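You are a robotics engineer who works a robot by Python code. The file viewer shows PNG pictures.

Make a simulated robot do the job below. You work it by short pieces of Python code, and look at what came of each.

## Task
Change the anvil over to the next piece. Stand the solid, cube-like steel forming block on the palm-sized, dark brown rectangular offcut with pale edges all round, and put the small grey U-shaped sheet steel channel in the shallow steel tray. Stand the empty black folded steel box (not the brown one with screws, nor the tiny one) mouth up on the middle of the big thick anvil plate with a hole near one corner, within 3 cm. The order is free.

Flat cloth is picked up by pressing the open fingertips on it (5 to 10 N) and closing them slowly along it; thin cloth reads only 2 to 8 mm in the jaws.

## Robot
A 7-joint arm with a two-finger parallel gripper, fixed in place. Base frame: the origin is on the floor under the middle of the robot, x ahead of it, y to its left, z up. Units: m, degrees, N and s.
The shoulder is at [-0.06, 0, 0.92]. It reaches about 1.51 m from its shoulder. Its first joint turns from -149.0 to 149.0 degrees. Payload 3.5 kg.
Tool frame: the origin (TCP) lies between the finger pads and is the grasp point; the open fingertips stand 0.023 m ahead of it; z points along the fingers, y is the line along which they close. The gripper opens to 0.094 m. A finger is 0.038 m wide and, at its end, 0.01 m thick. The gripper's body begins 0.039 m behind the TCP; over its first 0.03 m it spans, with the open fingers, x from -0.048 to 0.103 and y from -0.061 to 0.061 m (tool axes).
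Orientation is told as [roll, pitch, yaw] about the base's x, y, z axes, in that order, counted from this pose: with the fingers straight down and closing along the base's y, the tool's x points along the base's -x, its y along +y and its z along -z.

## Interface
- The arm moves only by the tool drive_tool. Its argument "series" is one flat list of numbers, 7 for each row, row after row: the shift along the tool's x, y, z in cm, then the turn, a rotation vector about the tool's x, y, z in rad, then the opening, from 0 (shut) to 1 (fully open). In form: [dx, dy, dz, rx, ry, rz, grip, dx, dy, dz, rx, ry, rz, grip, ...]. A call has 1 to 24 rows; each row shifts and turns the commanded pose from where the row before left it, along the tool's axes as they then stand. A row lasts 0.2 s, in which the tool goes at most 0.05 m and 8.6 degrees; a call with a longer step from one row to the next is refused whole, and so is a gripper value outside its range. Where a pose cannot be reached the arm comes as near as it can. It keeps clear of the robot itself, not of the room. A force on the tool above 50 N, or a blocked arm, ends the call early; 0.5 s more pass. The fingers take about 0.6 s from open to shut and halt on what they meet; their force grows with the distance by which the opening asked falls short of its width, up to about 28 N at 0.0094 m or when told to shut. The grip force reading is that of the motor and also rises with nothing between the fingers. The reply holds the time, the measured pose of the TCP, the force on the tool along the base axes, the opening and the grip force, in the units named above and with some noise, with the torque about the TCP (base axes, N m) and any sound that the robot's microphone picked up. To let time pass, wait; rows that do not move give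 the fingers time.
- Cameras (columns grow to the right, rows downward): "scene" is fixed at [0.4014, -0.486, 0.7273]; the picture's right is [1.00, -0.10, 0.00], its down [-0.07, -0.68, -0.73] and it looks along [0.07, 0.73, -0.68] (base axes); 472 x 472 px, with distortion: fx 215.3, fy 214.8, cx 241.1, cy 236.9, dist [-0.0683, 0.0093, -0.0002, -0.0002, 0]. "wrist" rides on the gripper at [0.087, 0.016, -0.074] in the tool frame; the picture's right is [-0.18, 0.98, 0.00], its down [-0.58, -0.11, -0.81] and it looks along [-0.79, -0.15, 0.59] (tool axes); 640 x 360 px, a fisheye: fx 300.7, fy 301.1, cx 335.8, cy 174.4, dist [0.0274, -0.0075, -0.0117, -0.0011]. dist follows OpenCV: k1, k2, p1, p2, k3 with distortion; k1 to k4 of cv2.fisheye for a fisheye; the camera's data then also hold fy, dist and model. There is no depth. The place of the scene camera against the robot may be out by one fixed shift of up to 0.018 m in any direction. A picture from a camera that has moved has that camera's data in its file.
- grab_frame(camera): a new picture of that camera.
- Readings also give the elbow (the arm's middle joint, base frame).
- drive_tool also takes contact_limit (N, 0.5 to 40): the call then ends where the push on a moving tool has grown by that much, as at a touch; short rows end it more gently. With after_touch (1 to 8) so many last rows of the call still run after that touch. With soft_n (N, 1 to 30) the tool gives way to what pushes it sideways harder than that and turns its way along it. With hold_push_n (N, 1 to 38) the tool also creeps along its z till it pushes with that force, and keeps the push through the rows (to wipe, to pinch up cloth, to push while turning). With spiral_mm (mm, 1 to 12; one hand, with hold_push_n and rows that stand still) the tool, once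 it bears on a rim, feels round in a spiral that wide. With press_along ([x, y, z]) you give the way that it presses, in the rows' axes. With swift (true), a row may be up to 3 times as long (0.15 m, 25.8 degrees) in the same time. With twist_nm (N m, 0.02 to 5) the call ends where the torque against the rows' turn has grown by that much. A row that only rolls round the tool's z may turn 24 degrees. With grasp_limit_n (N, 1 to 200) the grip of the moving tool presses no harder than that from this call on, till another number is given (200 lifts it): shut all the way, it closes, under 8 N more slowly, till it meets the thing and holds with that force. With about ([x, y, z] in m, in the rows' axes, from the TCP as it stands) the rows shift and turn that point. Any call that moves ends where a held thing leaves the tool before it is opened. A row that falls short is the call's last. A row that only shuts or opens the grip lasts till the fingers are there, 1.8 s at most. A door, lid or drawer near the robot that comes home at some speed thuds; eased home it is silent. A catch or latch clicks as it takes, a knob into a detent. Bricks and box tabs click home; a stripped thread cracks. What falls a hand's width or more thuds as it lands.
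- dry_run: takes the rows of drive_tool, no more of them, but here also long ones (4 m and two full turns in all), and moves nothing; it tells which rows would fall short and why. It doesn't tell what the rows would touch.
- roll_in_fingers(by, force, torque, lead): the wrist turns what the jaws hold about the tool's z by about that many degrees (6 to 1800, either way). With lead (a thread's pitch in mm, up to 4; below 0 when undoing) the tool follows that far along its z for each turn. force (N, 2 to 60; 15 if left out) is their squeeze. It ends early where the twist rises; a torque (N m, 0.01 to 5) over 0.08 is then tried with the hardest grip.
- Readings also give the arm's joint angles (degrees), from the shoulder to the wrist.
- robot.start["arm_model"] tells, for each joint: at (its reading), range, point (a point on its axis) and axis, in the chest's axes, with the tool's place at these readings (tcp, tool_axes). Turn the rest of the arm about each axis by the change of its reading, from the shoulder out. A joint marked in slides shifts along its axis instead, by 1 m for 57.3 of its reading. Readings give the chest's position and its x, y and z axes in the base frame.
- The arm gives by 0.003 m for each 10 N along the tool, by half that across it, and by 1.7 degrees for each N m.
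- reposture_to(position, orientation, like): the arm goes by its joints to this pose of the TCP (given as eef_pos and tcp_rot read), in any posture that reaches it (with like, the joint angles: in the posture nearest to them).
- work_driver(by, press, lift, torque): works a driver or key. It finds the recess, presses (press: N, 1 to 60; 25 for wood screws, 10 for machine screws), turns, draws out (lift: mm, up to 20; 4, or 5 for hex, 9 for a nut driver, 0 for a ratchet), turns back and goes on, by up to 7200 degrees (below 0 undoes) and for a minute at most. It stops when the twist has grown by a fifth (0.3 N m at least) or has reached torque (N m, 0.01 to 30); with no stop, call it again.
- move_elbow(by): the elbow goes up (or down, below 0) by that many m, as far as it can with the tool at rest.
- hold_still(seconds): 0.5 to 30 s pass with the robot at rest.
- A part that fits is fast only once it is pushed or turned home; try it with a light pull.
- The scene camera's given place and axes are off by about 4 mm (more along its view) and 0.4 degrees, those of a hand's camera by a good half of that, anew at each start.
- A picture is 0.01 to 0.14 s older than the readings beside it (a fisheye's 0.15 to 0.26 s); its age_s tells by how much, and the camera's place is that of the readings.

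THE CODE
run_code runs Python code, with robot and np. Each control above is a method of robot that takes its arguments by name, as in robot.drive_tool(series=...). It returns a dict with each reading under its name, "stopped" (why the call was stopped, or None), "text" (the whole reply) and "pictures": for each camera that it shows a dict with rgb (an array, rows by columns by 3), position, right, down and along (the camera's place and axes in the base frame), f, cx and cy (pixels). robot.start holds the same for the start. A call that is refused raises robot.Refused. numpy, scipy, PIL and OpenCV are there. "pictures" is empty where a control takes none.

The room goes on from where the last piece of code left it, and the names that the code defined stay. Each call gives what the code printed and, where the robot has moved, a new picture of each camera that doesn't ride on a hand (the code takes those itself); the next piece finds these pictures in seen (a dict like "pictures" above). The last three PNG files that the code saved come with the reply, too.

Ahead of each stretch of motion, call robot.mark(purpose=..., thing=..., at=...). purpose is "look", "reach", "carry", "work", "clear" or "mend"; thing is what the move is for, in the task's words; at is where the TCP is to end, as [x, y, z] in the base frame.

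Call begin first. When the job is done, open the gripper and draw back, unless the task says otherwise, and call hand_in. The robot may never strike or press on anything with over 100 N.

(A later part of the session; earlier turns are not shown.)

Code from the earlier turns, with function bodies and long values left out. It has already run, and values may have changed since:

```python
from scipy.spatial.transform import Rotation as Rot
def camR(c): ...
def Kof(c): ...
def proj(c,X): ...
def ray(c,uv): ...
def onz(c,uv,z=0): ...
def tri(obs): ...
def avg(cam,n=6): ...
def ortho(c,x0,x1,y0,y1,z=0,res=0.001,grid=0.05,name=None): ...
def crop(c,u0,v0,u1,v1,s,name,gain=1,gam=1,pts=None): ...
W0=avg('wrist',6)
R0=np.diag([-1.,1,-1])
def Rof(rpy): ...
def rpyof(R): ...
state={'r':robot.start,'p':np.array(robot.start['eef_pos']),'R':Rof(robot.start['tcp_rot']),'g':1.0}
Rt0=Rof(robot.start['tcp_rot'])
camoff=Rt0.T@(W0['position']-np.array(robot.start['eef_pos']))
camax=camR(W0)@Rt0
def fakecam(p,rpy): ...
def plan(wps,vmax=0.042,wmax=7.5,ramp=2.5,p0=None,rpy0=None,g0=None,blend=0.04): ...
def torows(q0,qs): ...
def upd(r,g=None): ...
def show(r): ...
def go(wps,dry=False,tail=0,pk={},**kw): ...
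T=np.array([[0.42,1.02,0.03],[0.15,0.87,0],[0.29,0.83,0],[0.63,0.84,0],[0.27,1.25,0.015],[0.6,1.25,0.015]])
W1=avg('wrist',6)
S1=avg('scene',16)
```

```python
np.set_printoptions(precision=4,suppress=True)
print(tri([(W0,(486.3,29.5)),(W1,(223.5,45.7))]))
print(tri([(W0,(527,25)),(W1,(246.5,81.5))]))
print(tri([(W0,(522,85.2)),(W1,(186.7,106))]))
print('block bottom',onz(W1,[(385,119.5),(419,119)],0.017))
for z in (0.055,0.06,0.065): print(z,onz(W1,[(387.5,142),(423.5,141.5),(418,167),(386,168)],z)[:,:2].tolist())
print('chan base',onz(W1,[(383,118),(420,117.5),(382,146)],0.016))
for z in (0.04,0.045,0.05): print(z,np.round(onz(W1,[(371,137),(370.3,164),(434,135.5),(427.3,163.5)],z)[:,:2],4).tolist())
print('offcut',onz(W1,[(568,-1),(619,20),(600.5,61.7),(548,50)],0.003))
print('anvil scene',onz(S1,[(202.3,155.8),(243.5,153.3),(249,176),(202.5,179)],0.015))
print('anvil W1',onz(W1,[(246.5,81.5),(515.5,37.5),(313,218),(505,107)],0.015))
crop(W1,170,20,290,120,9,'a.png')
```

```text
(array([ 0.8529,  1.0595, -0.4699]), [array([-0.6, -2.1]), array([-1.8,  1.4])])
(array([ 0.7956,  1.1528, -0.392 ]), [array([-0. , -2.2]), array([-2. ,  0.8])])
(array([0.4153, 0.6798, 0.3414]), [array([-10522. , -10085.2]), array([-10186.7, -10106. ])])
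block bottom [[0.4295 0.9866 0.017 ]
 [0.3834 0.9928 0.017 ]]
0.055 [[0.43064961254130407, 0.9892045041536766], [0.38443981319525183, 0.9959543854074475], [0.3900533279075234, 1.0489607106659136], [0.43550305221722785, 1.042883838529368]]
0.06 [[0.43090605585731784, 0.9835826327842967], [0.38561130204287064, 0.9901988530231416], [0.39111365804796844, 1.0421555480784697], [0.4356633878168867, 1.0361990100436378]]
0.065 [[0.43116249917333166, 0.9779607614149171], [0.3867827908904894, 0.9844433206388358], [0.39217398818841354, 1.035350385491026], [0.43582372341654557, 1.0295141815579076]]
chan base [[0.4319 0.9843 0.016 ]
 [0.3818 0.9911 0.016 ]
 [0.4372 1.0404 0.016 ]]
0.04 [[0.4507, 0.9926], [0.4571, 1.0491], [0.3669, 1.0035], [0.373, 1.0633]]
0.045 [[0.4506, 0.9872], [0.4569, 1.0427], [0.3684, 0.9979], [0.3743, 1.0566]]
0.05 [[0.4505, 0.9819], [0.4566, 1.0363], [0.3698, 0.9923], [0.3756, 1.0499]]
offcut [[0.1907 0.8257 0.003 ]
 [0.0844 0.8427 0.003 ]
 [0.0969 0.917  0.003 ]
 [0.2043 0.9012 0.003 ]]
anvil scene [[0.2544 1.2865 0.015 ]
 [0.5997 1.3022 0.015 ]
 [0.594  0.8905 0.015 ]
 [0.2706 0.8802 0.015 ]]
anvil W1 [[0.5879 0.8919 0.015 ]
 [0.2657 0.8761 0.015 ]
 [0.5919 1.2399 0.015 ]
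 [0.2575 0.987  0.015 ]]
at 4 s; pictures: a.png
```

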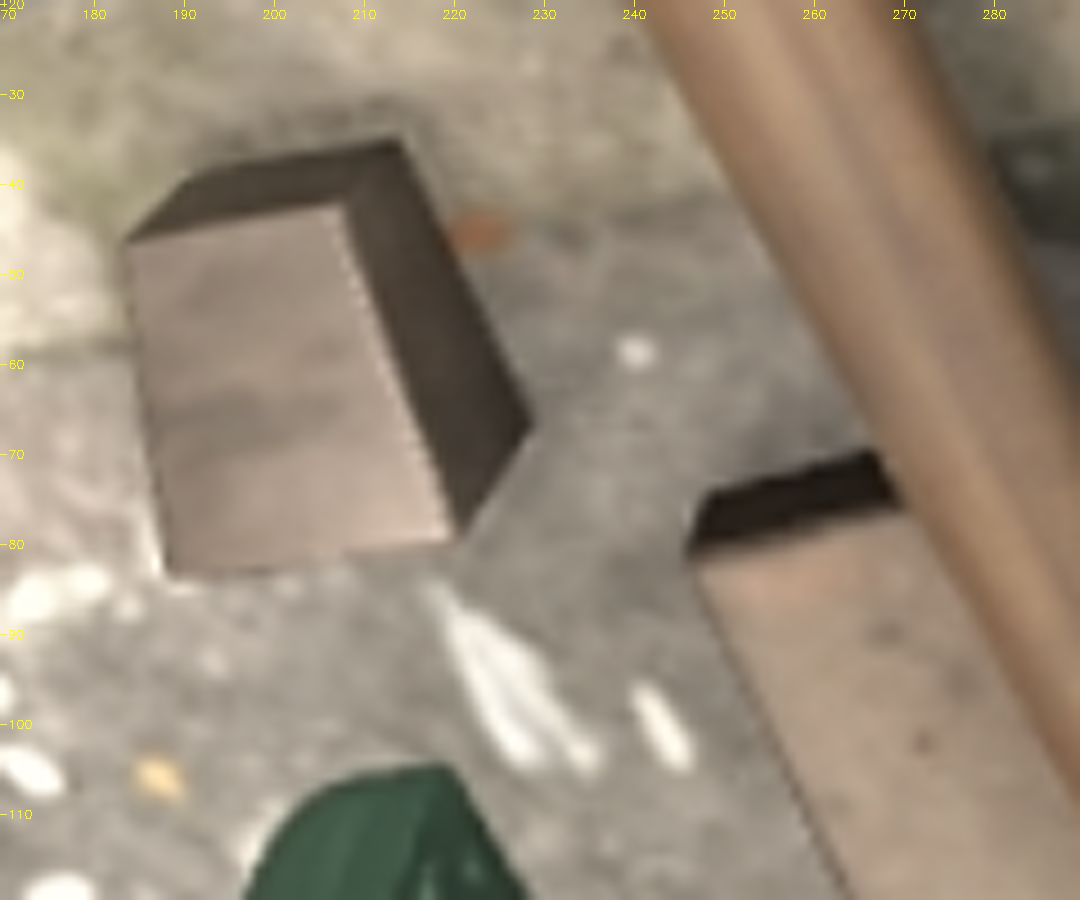

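```python
robot.mark(purpose='reach',thing='solid cube-like steel forming block',at=[0.410,1.017,0.047])
r=go([((0.411,1.016,0.108),(0,0,173.3),0.9)])
W2=avg('wrist',6)
crop(W2,0,0,640,360,2,'a.png')
ortho(W2,0.33,0.5,0.94,1.1,z=0.057,res=0.0002,grid=0.01,name='b.png')
```

```text
rows 14
time_s: 7.3
eef_pos: [0.4125, 1.0154, 0.1102]
tcp_rot: [0.1, 0.2, 173.3]
wrist_force: [0.8, -0.4, 1.0]
torque: [-0.01, -0.02, -0.01]
grip_width: 0.0842
gripper_force: 0.1
joint angles: [-65.1, 60.5, 20.2, 22.6, -0.2, -60.4, -108.1]
joints allow a turn about the tool's z of: [280.0, -60.0]
at 7 s; pictures: scene, a.png, b.png
```

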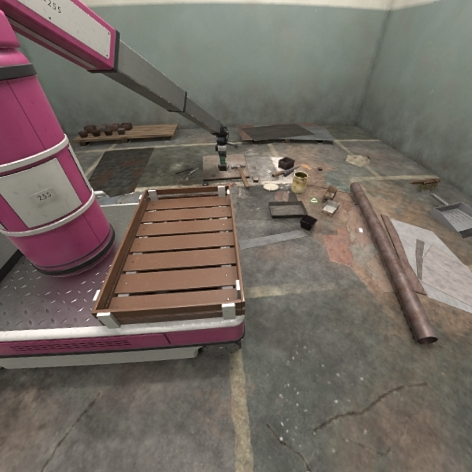

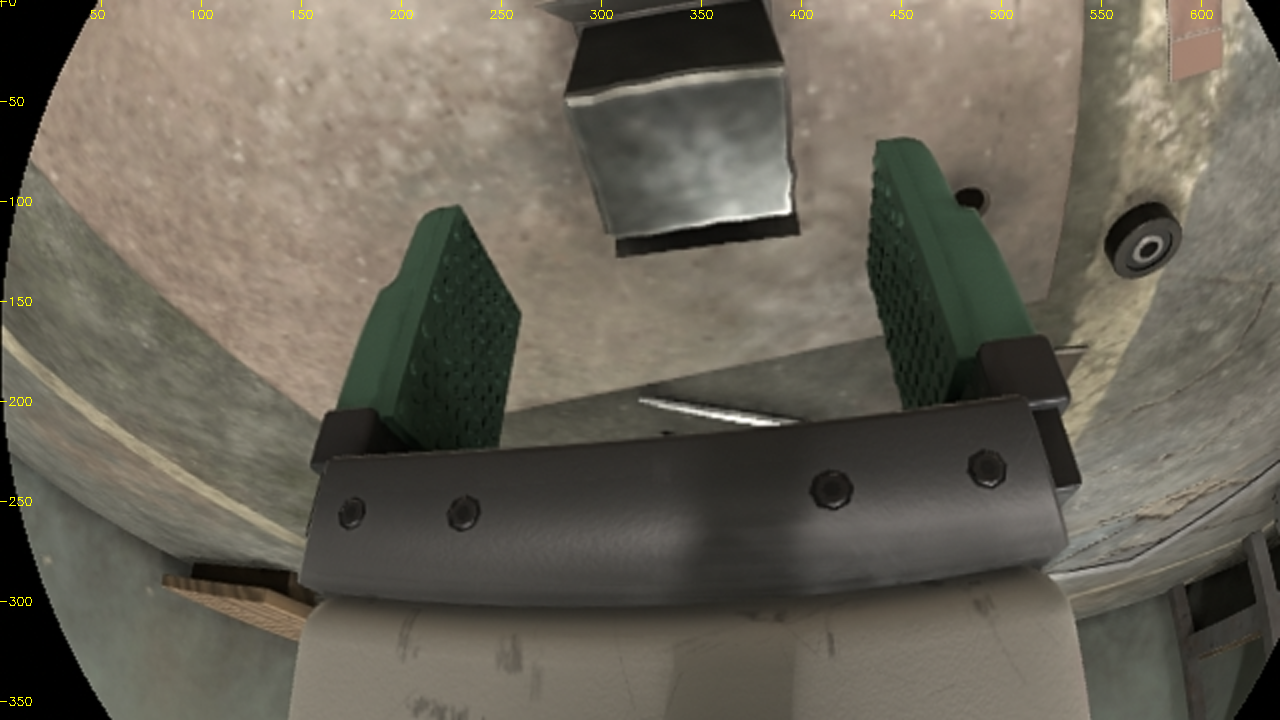

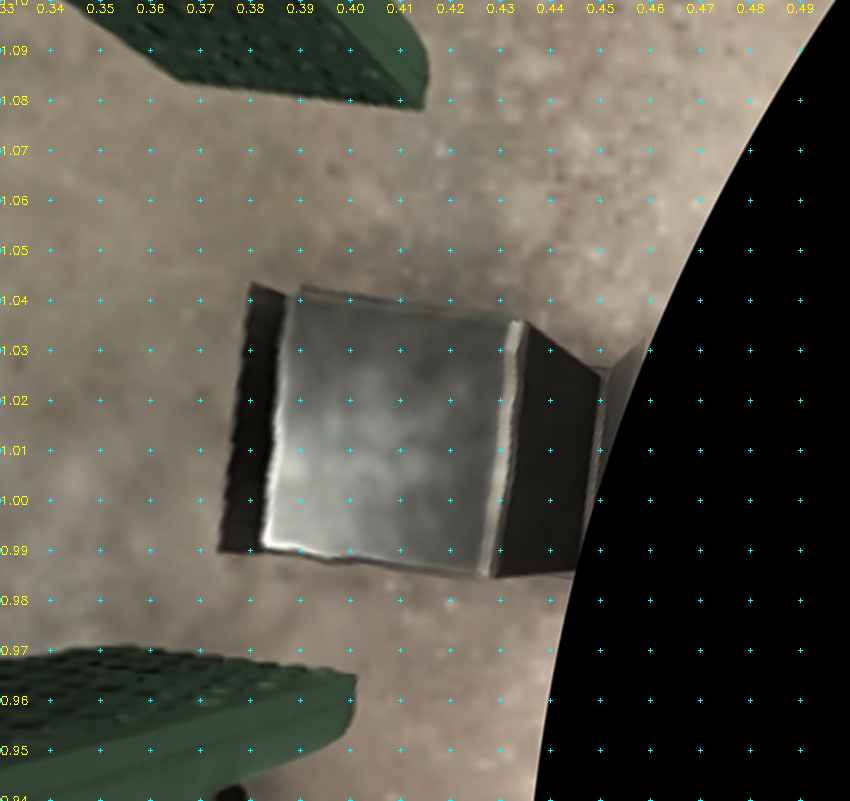

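```python
for a,b in [((387.5,142),(390.5,33)),((423.5,141.5),(395.5,106.5)),((418,167),(303.5,117.5)),((386,168),(282,50)),((434,135.5),(399.5,117)),((427.3,163.5),(307.5,128.5))]:
    print(tri([(W1,a),(W2,b)]))
ortho(W2,0.2,0.65,0.8,1.4,z=0.015,res=0.0007,grid=0.05,name='b.png')
crop(W2,260,0,420,140,6,'a.png',gam=0.7)
```

```text
(array([0.43  , 0.9849, 0.0595]), [array([0.7, 0.3]), array([ 0.2, -2.1])])
(array([0.3853, 0.9905, 0.06  ]), [array([0.2, 0.2]), array([ 0.1, -0.7])])
(array([0.3913, 1.0417, 0.06  ]), [array([-0.2, -0.2]), array([-0.2,  0.6])])
(array([0.4358, 1.0348, 0.0609]), [array([-0.1, -0.1]), array([-0.1,  0.3])])
(array([0.3702, 0.9895, 0.053 ]), [array([0.3, 0.2]), array([ 0.1, -0.8])])
(array([0.3765, 1.0455, 0.0531]), [array([-0.1, -0.1]), array([-0.1,  0.2])])
at 7 s; pictures: b.png, a.png
```

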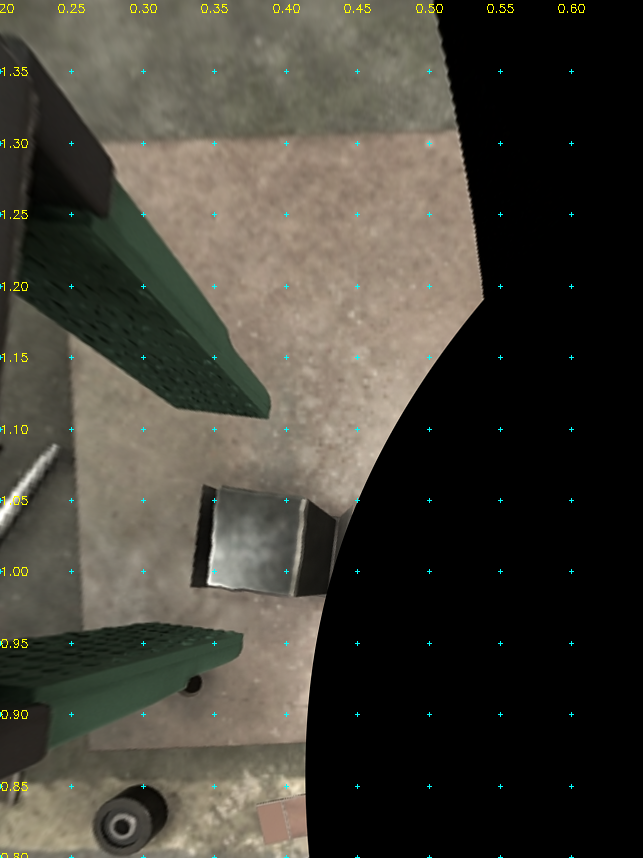

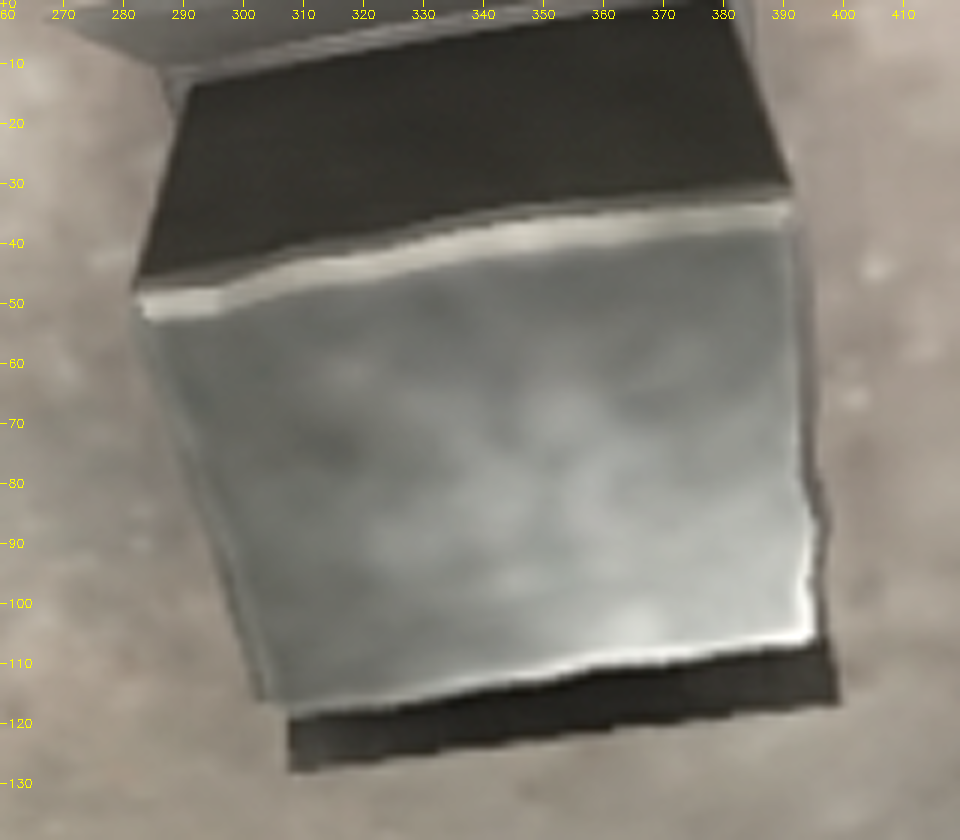

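```python
print(tri([(W1,(382,146)),(W2,(286,11))]))
robot.mark(purpose='reach',thing='solid cube-like steel forming block',at=[0.4106,1.013,0.048])
q0,qs=plan([((0.4106,1.013,0.048),(0,0,173.1),0.85)],vmax=0.025,ramp=2)
rows=torows(q0,qs); rows=np.vstack([rows,[0,0,0,0,0,0,0]])
print(robot.dry_run(series=rows.ravel().tolist())['text'])
r=robot.drive_tool(series=rows.ravel().tolist()); upd(r,0); show(r)
W3=avg('wrist',3); crop(W3,0,0,640,360,2,'a.png')
```

```text
(array([0.4378, 1.0379, 0.0177]), [array([-0.4, -0.2]), array([-0.1,  1.2])])
every row is in reach
time_s: 9.6
eef_pos: [0.4109, 1.0127, 0.0466]
tcp_rot: [-0.2, -0.3, 173.1]
wrist_force: [0.4, -0.5, 0.4]
torque: [0.04, -0.08, -0.04]
grip_width: 0.0517
gripper_force: 28.4
joint angles: [-65.0, 58.0, 21.2, 23.3, 0.4, -57.9, -108.5]
joints allow a turn about the tool's z of: [280.0, -60.0]
at 10 s; pictures: scene, a.png
```

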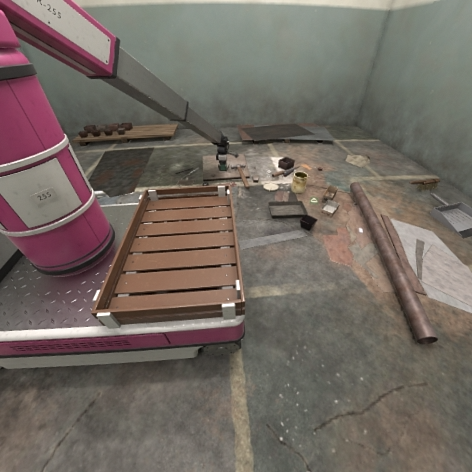

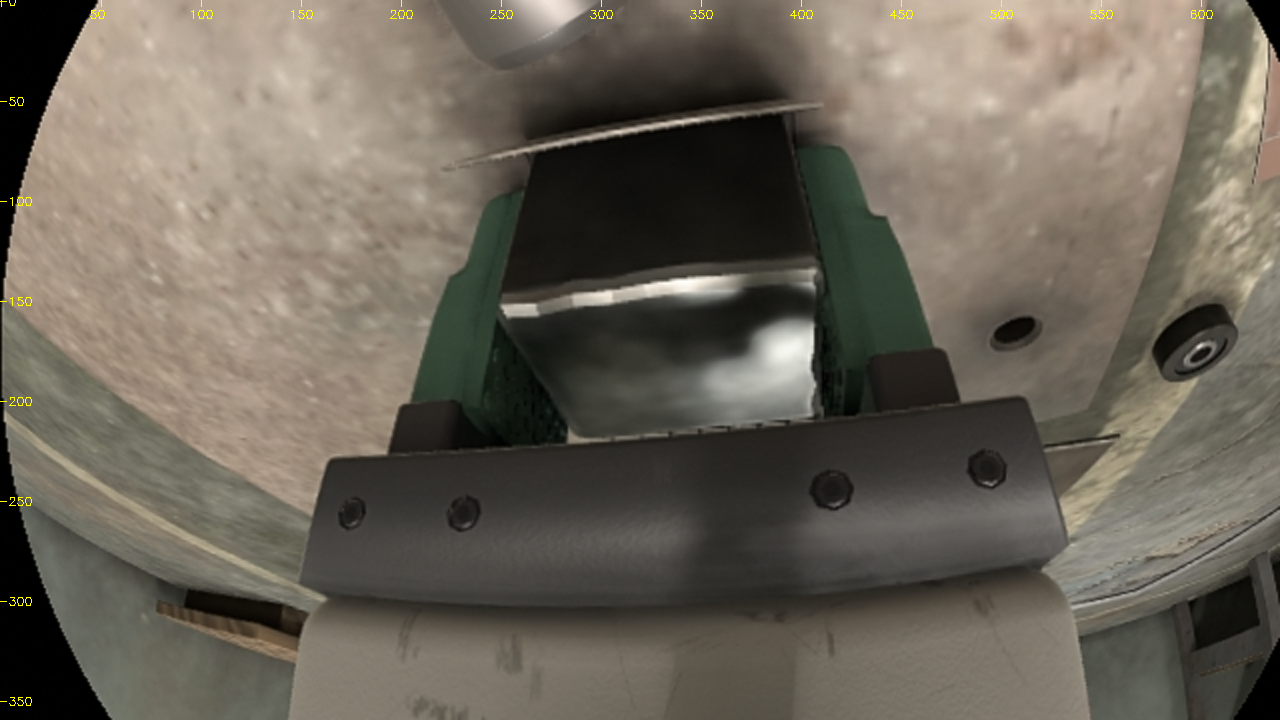

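```python
robot.mark(purpose='carry',thing='steel forming block to the dark brown offcut with pale edges',at=[0.144,0.872,0.033])
r=go([((0.4109,1.0127,0.125),(0,0,173.1),0),((0.165,0.883,0.105),(0,0,171),0),((0.144,0.872,0.052),(0,0,171),0)],pk=dict(vmax=0.035,blend=0.035,ramp=3))
W4=avg('wrist',4); crop(W4,0,0,640,360,2,'a.png')
ortho(W4,0.05,0.28,0.78,0.97,z=0.003,res=0.00025,grid=0.02,name='b.png')
```

```text
rows 14
time_s: 12.5
eef_pos: [0.1711, 0.885, 0.0987]
tcp_rot: [0.1, 0.2, 171.3]
wrist_force: [0.4, 0.0, -7.5]
torque: [0.02, -0.04, -0.01]
grip_width: 0.0517
gripper_force: 27.5
joint angles: [-75.4, 54.7, 15.6, 17.6, -0.1, -54.7, -95.8]
out of reach, approached as far as the arm can: row 12 (row 12: the arm would meet the robot's body; short by 0.029 m and 0.0 degrees)
joints allow a turn about the tool's z of: [260.0, -70.0]
at 12 s; pictures: scene, a.png, b.png
```

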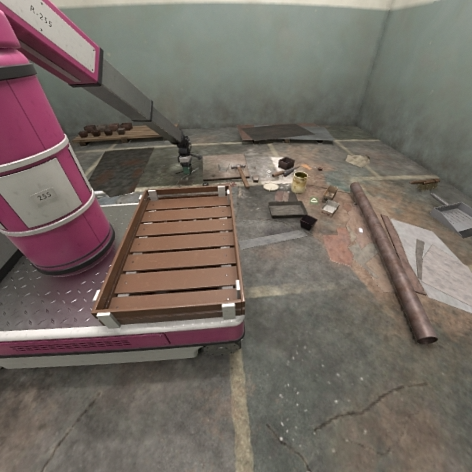

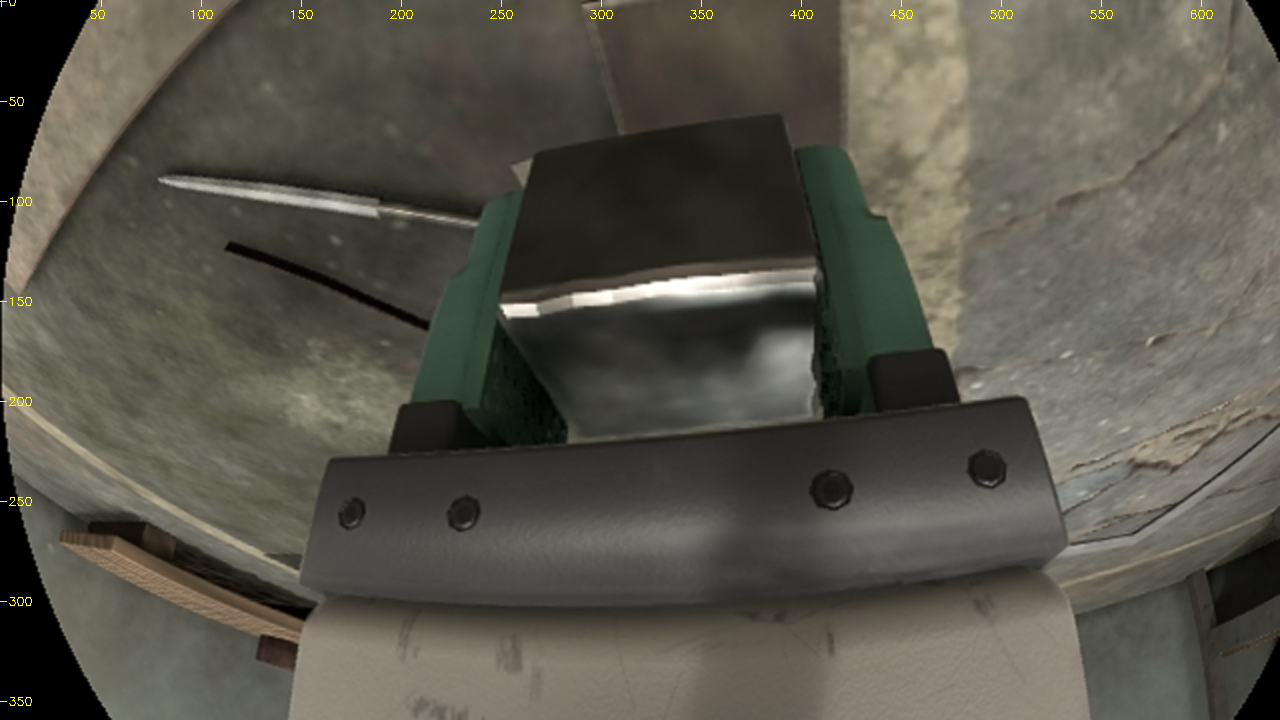

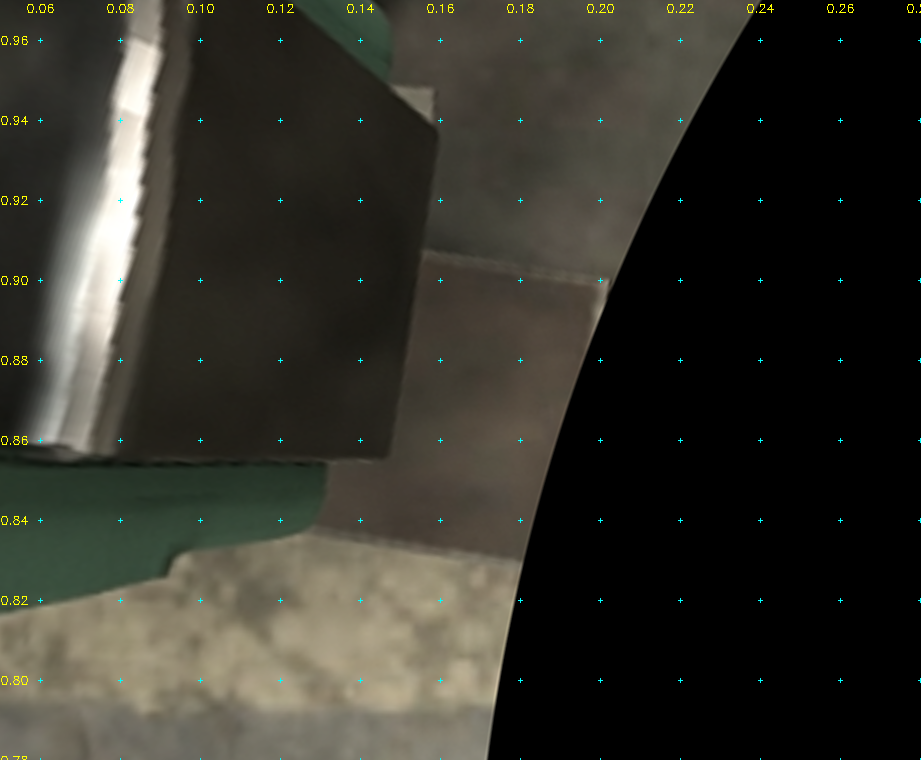

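```python
def dry(poses):
    q0=np.r_[state['p'],rpyof(state['R']),state['g']]
    qs=[np.r_[p,e,state['g']] for p,e in poses]
    return robot.dry_run(series=torows(q0,qs).ravel().tolist())['text']
for p,e in [((0.144,0.872,0.033),(0,0,171)),((0.144,0.872,0.09),(0,0,171)),((0.171,0.885,0.033),(0,0,171)),((0.144,0.872,0.033),(0,0,81)),((0.144,0.872,0.033),(0,0,130)),((0.144,0.872,0.033),(0,0,200)),((0.144,0.872,0.033),(0,0,0)),((0.17,0.87,0.033),(0,0,171)),((0.144,0.872,0.15),(0,0,171))]:
    print(p,e,dry([(p,e)]))
S2=avg('scene',8); crop(S2,0,0,260,300,4,'a.png')
```

```text
(0.144, 0.872, 0.033) (0, 0, 171) would fall short: row 1 (row 1: the arm would meet the robot's body; short by 0.064 m and 0.0 degrees; no clear posture reaches the last pose from here)
(0.144, 0.872, 0.09) (0, 0, 171) would fall short: row 1 (row 1: the arm would meet the robot's body; short by 0.019 m and 0.0 degrees; no clear posture reaches the last pose from here; it does with the tool turned by [-12.0, -9.0, 0.0] degrees about the base axes)
(0.171, 0.885, 0.033) (0, 0, 171) would fall short: row 1 (row 1: the arm would meet the robot's body; short by 0.057 m and 0.0 degrees; no clear posture reaches the last pose from here)
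(0.144, 0.872, 0.033) (0, 0, 81) would fall short: row 1 (row 1: the arm would meet the robot's body; short by 0.063 m and 79.0 degrees; no clear posture reaches the last pose from here)
(0.144, 0.872, 0.033) (0, 0, 130) would fall short: row 1 (row 1: the arm would meet the robot's body; short by 0.064 m and 37.0 degrees; no clear posture reaches the last pose from here)
(0.144, 0.872, 0.033) (0, 0, 200) would fall short: row 1 (row 1: the arm would meet the robot's body; short by 0.064 m and 26.0 degrees; no clear posture reaches the last pose from here)
(0.144, 0.872, 0.033) (0, 0, 0) would fall short: row 1 (row 1: the arm would meet the robot's body; short by 0.062 m and 148.0 degrees; no clear posture reaches the last pose from here)
(0.17, 0.87, 0.033) (0, 0, 171) would fall short: row 1 (row 1: the arm would meet the robot's body; short by 0.059 m and 0.0 degrees; no clear posture reaches the last pose from here)
(0.144, 0.872, 0.15) (0, 0, 171) every row is in reach
at 12 s; pictures: scene, a.png
```

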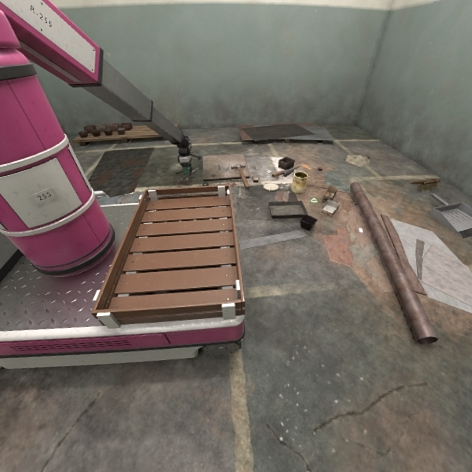

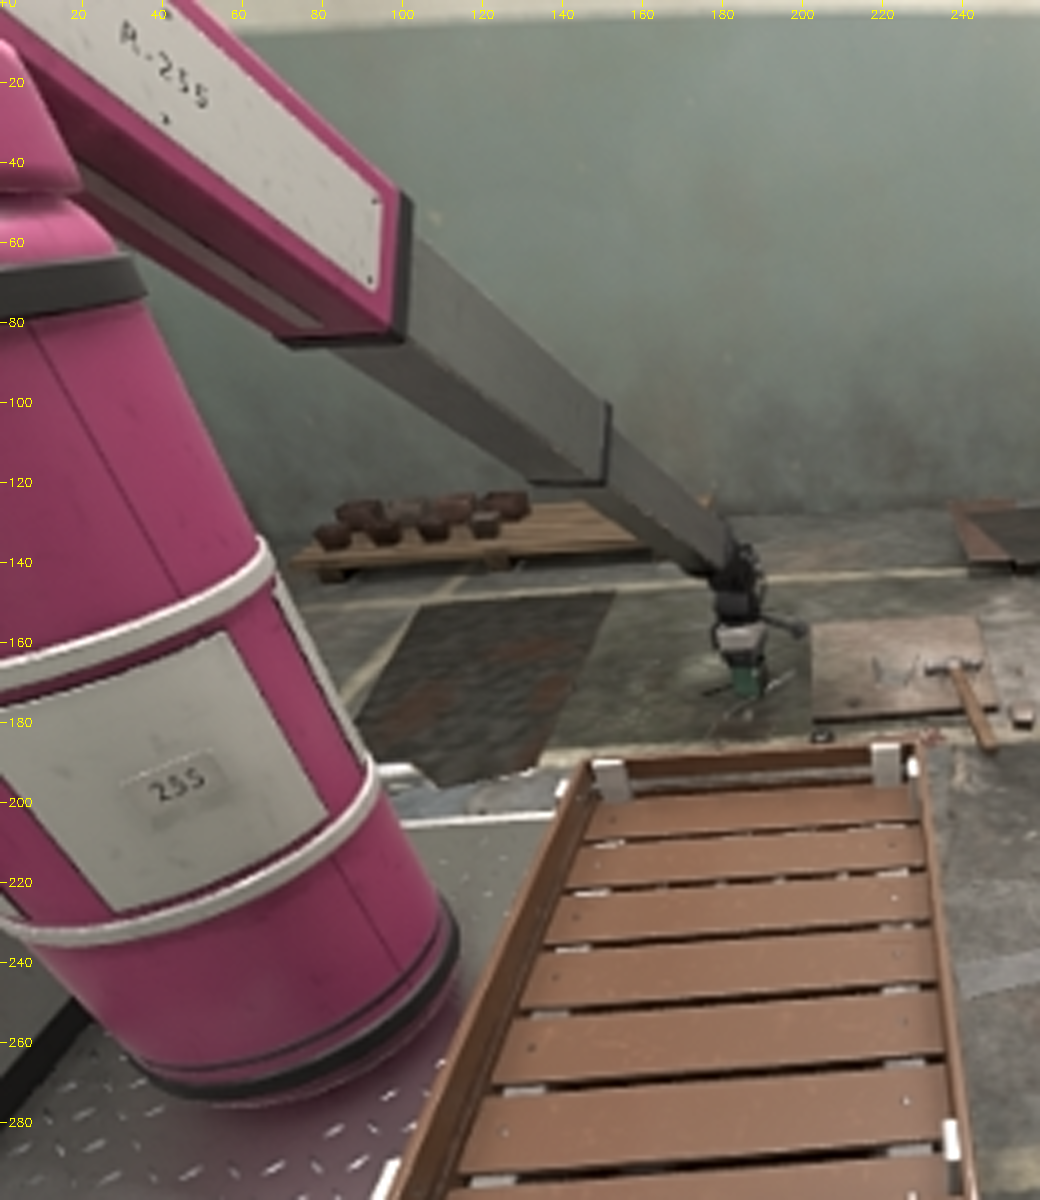

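```python
am=robot.start['arm_model']; CH=np.array(robot.start['chest position']); CA=np.array(robot.start['chest axes'])
SH=CH+np.array(am['point'][1])
LW=0.172
def wristinfo(p,R):
    w=np.array(p)-R[:,2]*LW-SH
    return np.degrees(np.arctan2(w[1],w[0])),np.degrees(np.arctan2(np.hypot(w[0],w[1]),-w[2])),np.linalg.norm(w)
print(wristinfo(state['p'],state['R']))
def lowest(x,y,e,lo=-0.05,hi=0.2):
    for i in range(8):
        z=(lo+hi)/2
        t=dry([((state['p'][0],state['p'][1],0.25),(0,0,171)),((x,y,0.25),e),((x,y,z),e)])
        if t.startswith('every'): hi=z
        else: lo=z; last=t
    return hi
for az in (15,20,29,45,60,70,77,85,90):
    x,y=SH[0]+0.9*np.cos(np.radians(az)),0.9*np.sin(np.radians(az))
    z=lowest(x,y,(0,0,90)); print(az,round(z,4),np.round(wristinfo((x,y,z),Rof((0,0,90))),3))
```

```text
(np.float64(75.34810975201626), np.float64(54.57890482562579), np.float64(1.122364315939774))
15 0.0994 [14.969 54.167  1.11 ]
20 0.0975 [19.97  54.084  1.111]
29 0.0975 [28.972 54.082  1.111]
45 0.0945 [44.977 53.957  1.113]
60 0.0926 [59.984 53.873  1.114]
70 0.0916 [69.989 53.831  1.114]
77 0.0916 [76.993 53.831  1.114]
85 0.0906 [84.997 53.79   1.115]
90 0.0906 [90.    53.79   1.115]
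at 12 s; pictures: scene
```

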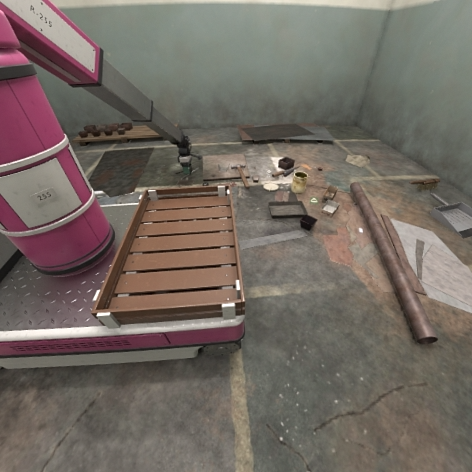

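```python
for z in (0.105,0.1,0.098,0.096,0.094,0.092,0.09,0.08,0.06):
    print(z,np.round(wristinfo((0.144,0.872,z),Rof((0,0,171))),2),dry([((0.144,0.872,0.13),(0,0,171)),((0.144,0.872,z),(0,0,171))]))
print(dry([((0.144,0.872,0.13),(0,0,171))]+[((0.144,0.872,z),(0,0,171)) for z in np.arange(0.11,0.067,-0.002)]))
def lean(az,t,yaw):
    """tool leaned by t deg; t>0: fingers point back toward the robot (wrist farther out)"""
    ax=np.array([-np.sin(np.radians(az)),np.cos(np.radians(az)),0])
    return Rot.from_rotvec(ax*np.radians(t)).as_matrix()@Rof((0,0,yaw))
for yaw in (81,171,261):
  for t in (15,25,36,45):
    R=lean(77,t,yaw); e=rpyof(R); z=lowest(0.144,0.872,e)
    print(yaw,t,np.round(R[:,2],2),round(z,4),np.round(wristinfo((0.144,0.872,z),R),2))
```

```text
0.105 [76.78 54.26  1.1 ] every row is in reach
0.1 [76.78 54.05  1.11] every row is in reach
0.098 [76.78 53.97  1.11] would fall short: row 2 (row 2: the arm would meet the robot's body; short by 0.004 m and 0.0 degrees; no clear posture reaches the last pose from here; it does with the tool turned by [-12.0, -9.0, 0.0] degrees about the base axes)
0.096 [76.78 53.88  1.11] would fall short: row 2 (row 2: the arm would meet the robot's body; short by 0.007 m and 0.0 degrees; no clear posture reaches the last pose from here; it does with the tool turned by [-12.0, -9.0, 0.0] degrees about the base axes)
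0.094 [76.78 53.8   1.11] would fall short: row 2 (row 2: the arm would meet the robot's body; short by 0.009 m and 0.0 degrees; no clear posture reaches the last pose from here; it does with the tool turned by [-12.0, -9.0, 0.0] degrees about the base axes)
0.092 [76.78 53.72  1.11] would fall short: row 2 (row 2: the arm would meet the robot's body; short by 0.011 m and 0.0 degrees; no clear posture reaches the last pose from here; it does with the tool turned by [-12.0, -9.0, 0.0] degrees about the base axes)
0.09 [76.78 53.63  1.11] would fall short: row 2 (row 2: the arm would meet the robot's body; short by 0.012 m and 0.0 degrees; no clear posture reaches the last pose from here; it does with the tool turned by [-12.0, -9.0, 0.0] degrees about the base axes)
0.08 [76.78 53.22  1.12] would fall short: row 2 (row 2: the arm would meet the robot's body; short by 0.023 m and 0.0 degrees; no clear posture reaches the last pose from here; it does with the tool turned by [-15.0, 2.0, 0.0] degrees about the base axes)
0.06 [76.78 52.41  1.13] would fall short: row 2 (row 2: the arm would meet the robot's body; short by 0.042 m and 0.0 degrees; no clear posture reaches the last pose from here)
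every row is in reach
81 15 [-0.06 -0.25 -0.97] 0.0682 [76.79 53.84  1.16]
81 25 [-0.1  -0.41 -0.91] 0.0584 [76.79 53.86  1.2 ]
81 36 [-0.13 -0.57 -0.81] 0.0594 [76.8  54.05  1.23]
81 45 [-0.16 -0.69 -0.71] 0.0623 [76.8  54.06  1.26]
171 15 [-0.06 -0.25 -0.97] 0.073 [76.79 54.03  1.16]
171 25 [-0.1  -0.41 -0.91] 0.0633 [76.79 54.05  1.2 ]
171 36 [-0.13 -0.57 -0.81] 0.0574 [76.8  53.97  1.23]
171 45 [-0.16 -0.69 -0.71] 0.0594 [76.8  53.95  1.26]
261 15 [-0.06 -0.25 -0.97] 0.2 [76.79 59.43  1.09]
261 25 [-0.1  -0.41 -0.91] 0.2 [76.79 59.71  1.12]
261 36 [-0.13 -0.57 -0.81] 0.2 [76.8  59.71  1.15]
261 45 [-0.16 -0.69 -0.71] 0.2 [76.8  59.47  1.18]
at 12 s; pictures: scene
```

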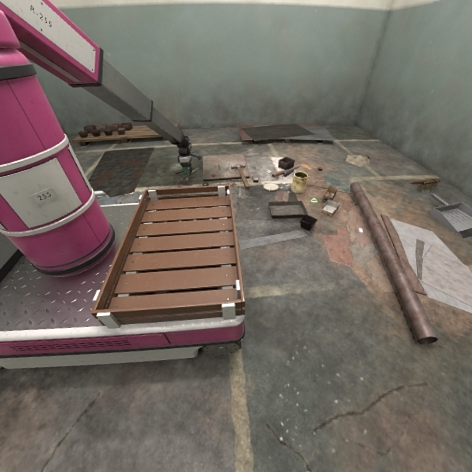

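```python
print(tri([(W1,(548,50)),(W4,(290,2))]))
print('held block bottom corners',[np.round(state['R'].T@(onz(W4,uv,state['p'][2]-h)-state['p']),4) for h in (0.028,0.030,0.032) for uv in [(267,76),(390.5,57)]])
gx,gz=np.meshgrid(np.linspace(-.0225,.0225,91),np.linspace(-.0215,.0215,87))
OFF=np.array([0.143,0.872]); u81=np.array([np.cos(np.radians(81)),np.sin(np.radians(81))])
for dl in (0.005,0.008):
  C=np.r_[OFF+dl*u81,0.002+0.0215]
  for t in (20,25,30,35):
    R=Rof((0,t,81))
    for a in (0.008,0.012,0.016,0.02,0.024):
        for h in np.arange(0,0.06,0.0005):
            p=C+np.r_[a*u81,h]
            if wristinfo(p-[0,0,0.002],R)[1]>=54.2: break
        X=np.stack([(gx-a)*u81[0],(gx-a)*u81[1],gz-h],-1)@R
        m=(abs(X[...,0])<0.019)&(X[...,2]<0.022)
        print(dl,t,a,round(h,4),'area cm2',round(m.sum()*0.0025,2),'cent',np.round([gx[m].mean(),gz[m].mean()],4), 'ext on anvil',round(wristinfo(np.r_[0.297,0.935,0.038]+np.r_[a*u81,h],R)[2],3))
```

```text
(array([0.202 , 0.9019, 0.0007]), [array([ 0.4, -0.5]), array([-1.6, -0.3])])
held block bottom corners [array([ 0.023 , -0.0231,  0.028 ]), array([0.0225, 0.0267, 0.0281]), array([ 0.0218, -0.0239,  0.03  ]), array([0.0212, 0.0269, 0.0301]), array([ 0.0205, -0.0247,  0.032 ]), array([0.02  , 0.0271, 0.0321])]
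0.005 20 0.008 0.041 area cm2 0.98 cent [0.012  0.0191] ext on anvil 1.265
0.005 20 0.012 0.0385 area cm2 1.54 cent [0.0131 0.0182] ext on anvil 1.269
0.005 20 0.016 0.0355 area cm2 2.02 cent [0.0117 0.0177] ext on anvil 1.274
0.005 20 0.02 0.0325 area cm2 2.38 cent [0.0117 0.0169] ext on anvil 1.279
0.005 20 0.024 0.0295 area cm2 2.53 cent [0.0127 0.0159] ext on anvil 1.284
0.005 25 0.008 0.037 area cm2 2.12 cent [0.0088 0.0175] ext on anvil 1.282
0.005 25 0.012 0.034 area cm2 3.01 cent [0.0102 0.0164] ext on anvil 1.286
0.005 25 0.016 0.031 area cm2 3.45 cent [0.0103 0.0156] ext on anvil 1.291
0.005 25 0.02 0.0285 area cm2 3.44 cent [0.0112 0.015 ] ext on anvil 1.296
0.005 25 0.024 0.0255 area cm2 3.4 cent [0.0125 0.0141] ext on anvil 1.301
0.005 30 0.008 0.0345 area cm2 2.88 cent [0.0074 0.0165] ext on anvil 1.298
0.005 30 0.012 0.0315 area cm2 3.82 cent [0.0092 0.0153] ext on anvil 1.303
0.005 30 0.016 0.0285 area cm2 4.29 cent [0.0102 0.0142] ext on anvil 1.307
0.005 30 0.02 0.0255 area cm2 4.29 cent [0.0111 0.0135] ext on anvil 1.312
0.005 30 0.024 0.0225 area cm2 4.07 cent [0.0124 0.0127] ext on anvil 1.317
0.005 35 0.008 0.033 area cm2 3.32 cent [0.0066 0.0159] ext on anvil 1.313
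0.005 35 0.012 0.0305 area cm2 4.05 cent [0.009  0.0148] ext on anvil 1.318
0.005 35 0.016 0.0275 area cm2 4.6 cent [0.0102 0.0136] ext on anvil 1.323
0.005 35 0.02 0.0245 area cm2 4.64 cent [0.0112 0.0127] ext on anvil 1.328
0.005 35 0.024 0.0215 area cm2 4.34 cent [0.0124 0.0122] ext on anvil 1.333
0.008 20 0.008 0.039 area cm2 1.53 cent [0.0104 0.0184] ext on anvil 1.266
0.008 20 0.012 0.036 area cm2 2.35 cent [0.0108 0.0174] ext on anvil 1.271
0.008 20 0.016 0.033 area cm2 2.8 cent [0.0104 0.0167] ext on anvil 1.276
0.008 20 0.02 0.0305 area cm2 2.91 cent [0.0113 0.016 ] ext on anvil 1.28
0.008 20 0.024 0.0275 area cm2 2.96 cent [0.0126 0.0149] ext on anvil 1.285
0.008 25 0.008 0.0345 area cm2 3.03 cent [0.0074 0.0167] ext on anvil 1.283
0.008 25 0.012 0.032 area cm2 3.75 cent [0.009  0.0156] ext on anvil 1.288
0.008 25 0.016 0.029 area cm2 4.08 cent [0.0098 0.0147] ext on anvil 1.292
0.008 25 0.02 0.026 area cm2 4.1 cent [0.0109 0.0138] ext on anvil 1.297
0.008 25 0.024 0.023 area cm2 3.92 cent [0.0125 0.0128] ext on anvil 1.302
0.008 30 0.008 0.032 area cm2 3.85 cent [0.0064 0.0156] ext on anvil 1.299
0.008 30 0.012 0.029 area cm2 4.76 cent [0.0082 0.0143] ext on anvil 1.304
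0.008 30 0.016 0.0265 area cm2 4.93 cent [0.0097 0.0133] ext on anvil 1.309
0.008 30 0.02 0.0235 area cm2 4.81 cent [0.0109 0.0125] ext on anvil 1.313
0.008 30 0.024 0.0205 area cm2 4.48 cent [0.0124 0.0116] ext on anvil 1.318
0.008 35 0.008 0.031 area cm2 4.09 cent [0.006  0.0152] ext on anvil 1.314
0.008 35 0.012 0.028 area cm2 5.0 cent [0.008  0.0138] ext on anvil 1.319
0.008 35 0.016 0.0255 area cm2 5.26 cent [0.0097 0.0127] ext on anvil 1.324
0.008 35 0.02 0.0225 area cm2 5.18 cent [0.011  0.0118] ext on anvil 1.329
0.008 35 0.024 0.0195 area cm2 4.76 cent [0.0124 0.0111] ext on anvil 1.334
at 12 s; pictures: none, as the robot has not moved
```

```python
robot.mark(purpose='mend',thing='steel forming block: set down to regrip, since the offcut is only in reach with a leaned hand',at=[0.297,0.937,0.045])
wp=[((0.297,0.937,0.09),(0,0,81),0),((0.297,0.937,0.052),(0,0,81),0)]
go(wp,dry=True,pk=dict(blend=0.025))
r=go(wp,pk=dict(blend=0.025))
def down(dist,step=0.002,limit=4,v=(0,0,-1),after=None,**kw):
    n=int(np.ceil(dist/step-1e-6)); d=state['R'].T@np.array(v,float)*dist/n*100
    rows=[np.r_[d,0,0,0,state['g']]]*n
    if after: rows=rows+after; kw['after_touch']=len(after)
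    r=robot.drive_tool(series=np.ravel(rows).tolist(),contact_limit=limit,**kw); upd(r,float(rows[-1][6])); show(r); return r
r=down(0.016,limit=5)
W5=avg('wrist',4); crop(W5,0,0,640,360,2,'a.png')
```

```text
rows 15
every row is in reach
rows 15
time_s: 16.0
eef_pos: [0.297, 0.9378, 0.053]
tcp_rot: [-0.2, -0.1, 80.7]
wrist_force: [0.4, 0.2, -7.8]
torque: [0.02, 0.0, 0.0]
grip_width: 0.0517
gripper_force: 27.8
joint angles: [-69.2, 55.4, 18.5, 20.3, 0.0, -55.1, -11.5]
joints allow a turn about the tool's z of: [180.0, -160.0]
time_s: 17.6
eef_pos: [0.2963, 0.9384, 0.0467]
tcp_rot: [-0.1, -0.1, 80.7]
wrist_force: [-0.2, -0.2, -7.4]
torque: [0.04, 0.04, 0.02]
grip_width: 0.0517
gripper_force: 27.4
joint angles: [-69.1, 55.2, 18.7, 20.5, 0.1, -54.9, -11.6]
joints allow a turn about the tool's z of: [180.0, -160.0]
stopped in row 6: the force on the tool changed by as much as was asked; the commanded pose now lies on the row's line, as far along as the tool got
at 18 s; pictures: scene, a.png
```

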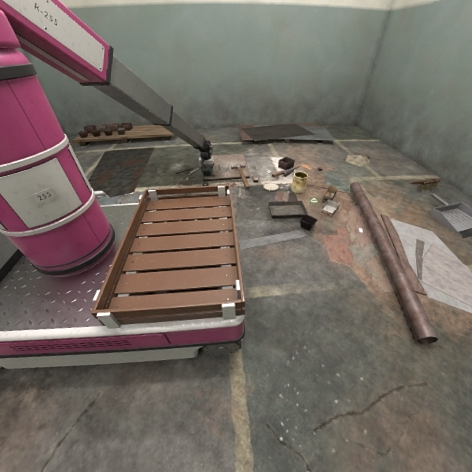

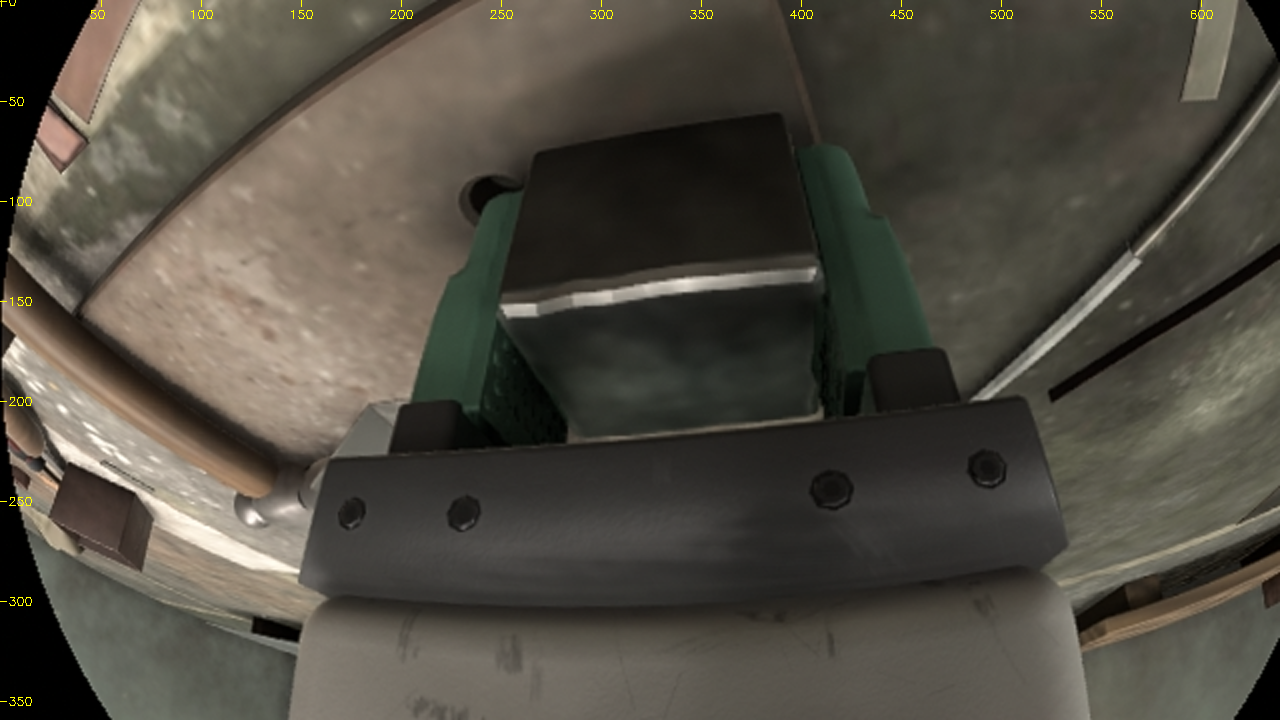

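```python
BC=np.r_[state['p'][:2],0.0378]
pc=state['p']+[0,0,0.0023-0.003]
tgt=BC+np.r_[0.011*u81,0.0285]
q0,qs=plan([(tgt,(0,34,80.8),0.72)],p0=pc,g0=0.72,ramp=2)
rows=np.vstack([[0,0,0.3,0,0,0,0],[0,0,0,0,0,0,0.72],torows(q0,qs)])
print(robot.dry_run(series=rows.ravel().tolist())['text'],tgt)
robot.mark(purpose='mend',thing='steel forming block: leaned regrip',at=tgt.tolist())
r=robot.drive_tool(series=rows.ravel().tolist()); upd(r,0.72); show(r)
W6=avg('wrist',4); crop(W6,0,0,640,360,2,'a.png')
ortho(W6,0.22,0.38,0.86,1.02,z=0.059,res=0.0002,grid=0.01,name='b.png')
```

```text
every row is in reach [0.298  0.9493 0.0663]
time_s: 20.2
eef_pos: [0.2992, 0.9484, 0.0649]
tcp_rot: [0.6, 34.0, 80.9]
wrist_force: [-0.4, -0.7, 0.0]
torque: [0.01, -0.01, 0.02]
grip_width: 0.0681
gripper_force: 0.2
joint angles: [-70.2, 57.4, 21.4, 23.1, -5.5, -90.9, -9.0]
joints allow a turn about the tool's z of: [180.0, -160.0]
at 20 s; pictures: scene, a.png, b.png
```

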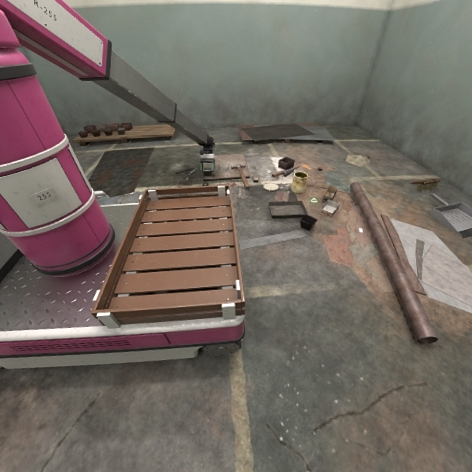

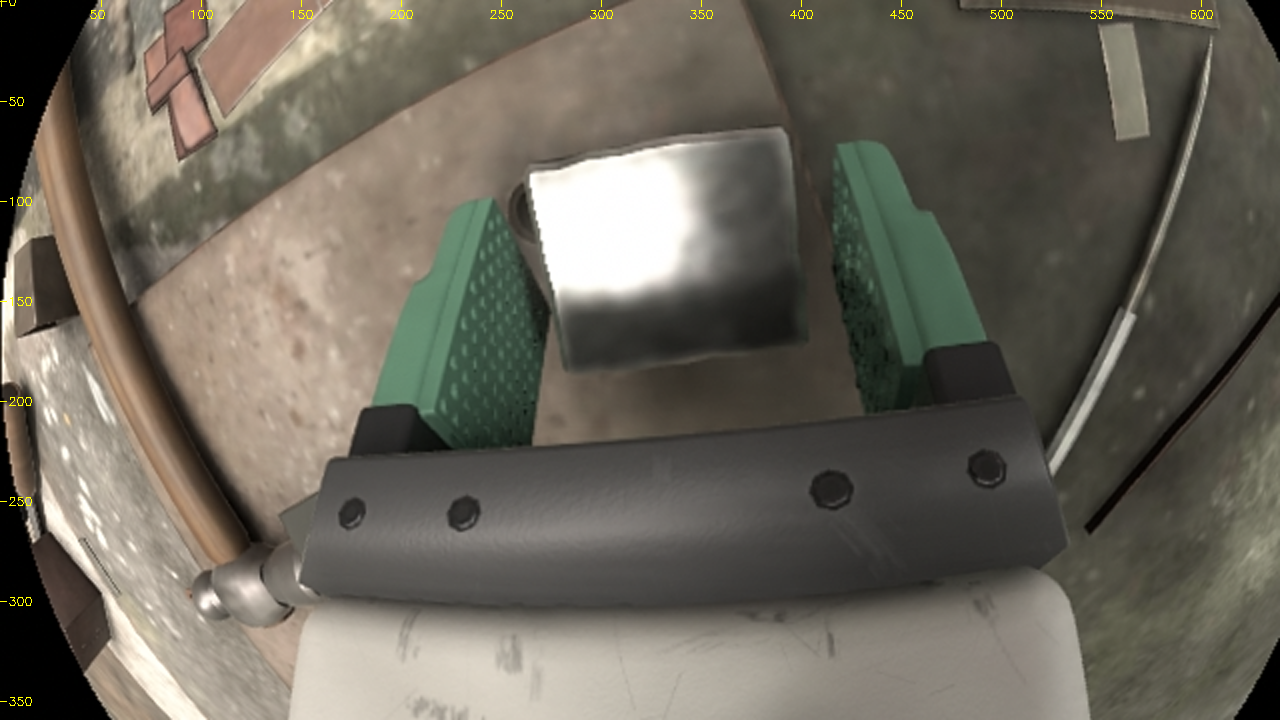

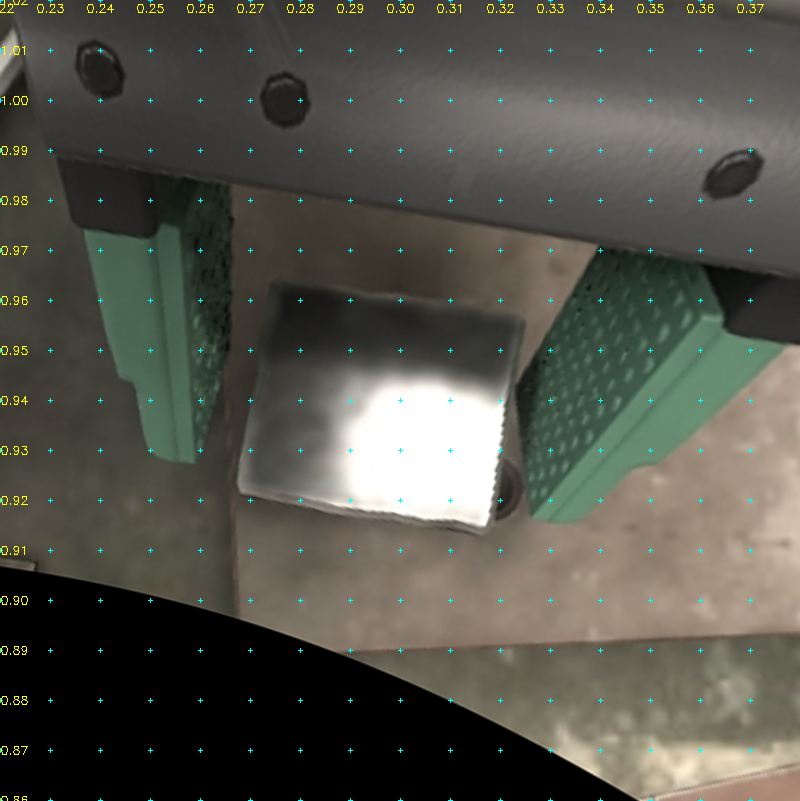

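```python
print(onz(W6,[(480,4),(608,14)],0.0015))
print(tri([(W1,(548,50)),(W4,(290,2)),(W6,(480,4))]),tri([(W1,(600.5,61.7)),(W6,(608,14))]))
print('hole',tri([(W3,(508,166.5)),(W2,(484.5,101.5))]), 'anvil corner',tri([(W6,(66,152)),(W1,(246.5,81.5)),(W0,(527,25))]))
BC=np.array([0.2975,0.9383])
for dz in (0.0145,0.016,0.018,0.02,0.025):
    p=state['p']+np.r_[OFF+0.008*u81-BC,-dz]
    print(dz,p,np.round(wristinfo(p,state['R']),2),dry([(p+[0,0,0.05],rpyof(state['R'])),(p,rpyof(state['R']))])[:130])
```

```text
[[0.2017 0.9008 0.0015]
 [0.0967 0.9169 0.0015]]
(array([0.2024, 0.9012, 0.002 ]), [array([ 0.8, -0.4]), array([-1.1, -0.5]), array([-0.5,  0.7])]) (array([0.0971, 0.917 , 0.0025]), [array([-0.2, -0.2]), array([0.6, 0.1])])
hole (array([0.3321, 0.9215, 0.0146]), [array([ 0.8, -0.3]), array([-0.6,  0.3])]) anvil corner (array([ 0.5908,  0.8937, -0.0058]), [array([-8.3, 18. ]), array([ 1.9, -8.2]), array([-5.1, -6.5])])
0.0145 [0.146  0.89   0.0504] [77.19 54.19  1.24] would fall short: row 2 (row 2: the arm would meet the robot's body; short by 0.015 m and 0.0 degrees; no clear posture reaches th
0.016 [0.146  0.89   0.0489] [77.19 54.13  1.25] would fall short: row 2 (row 2: the arm would meet the robot's body; short by 0.016 m and 0.0 degrees; no clear posture reaches th
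0.018 [0.146  0.89   0.0469] [77.19 54.06  1.25] would fall short: row 2 (row 2: the arm would meet the robot's body; short by 0.018 m and 0.0 degrees; no clear posture reaches th
0.02 [0.146  0.89   0.0449] [77.19 53.98  1.25] would fall short: row 2 (row 2: the arm would meet the robot's body; short by 0.019 m and 0.0 degrees; no clear posture reaches th
0.025 [0.146  0.89   0.0399] [77.19 53.8   1.25] would fall short: row 2 (row 2: the arm would meet the robot's body; short by 0.024 m and 0.0 degrees; no clear posture reaches th
at 20 s; pictures: scene
```

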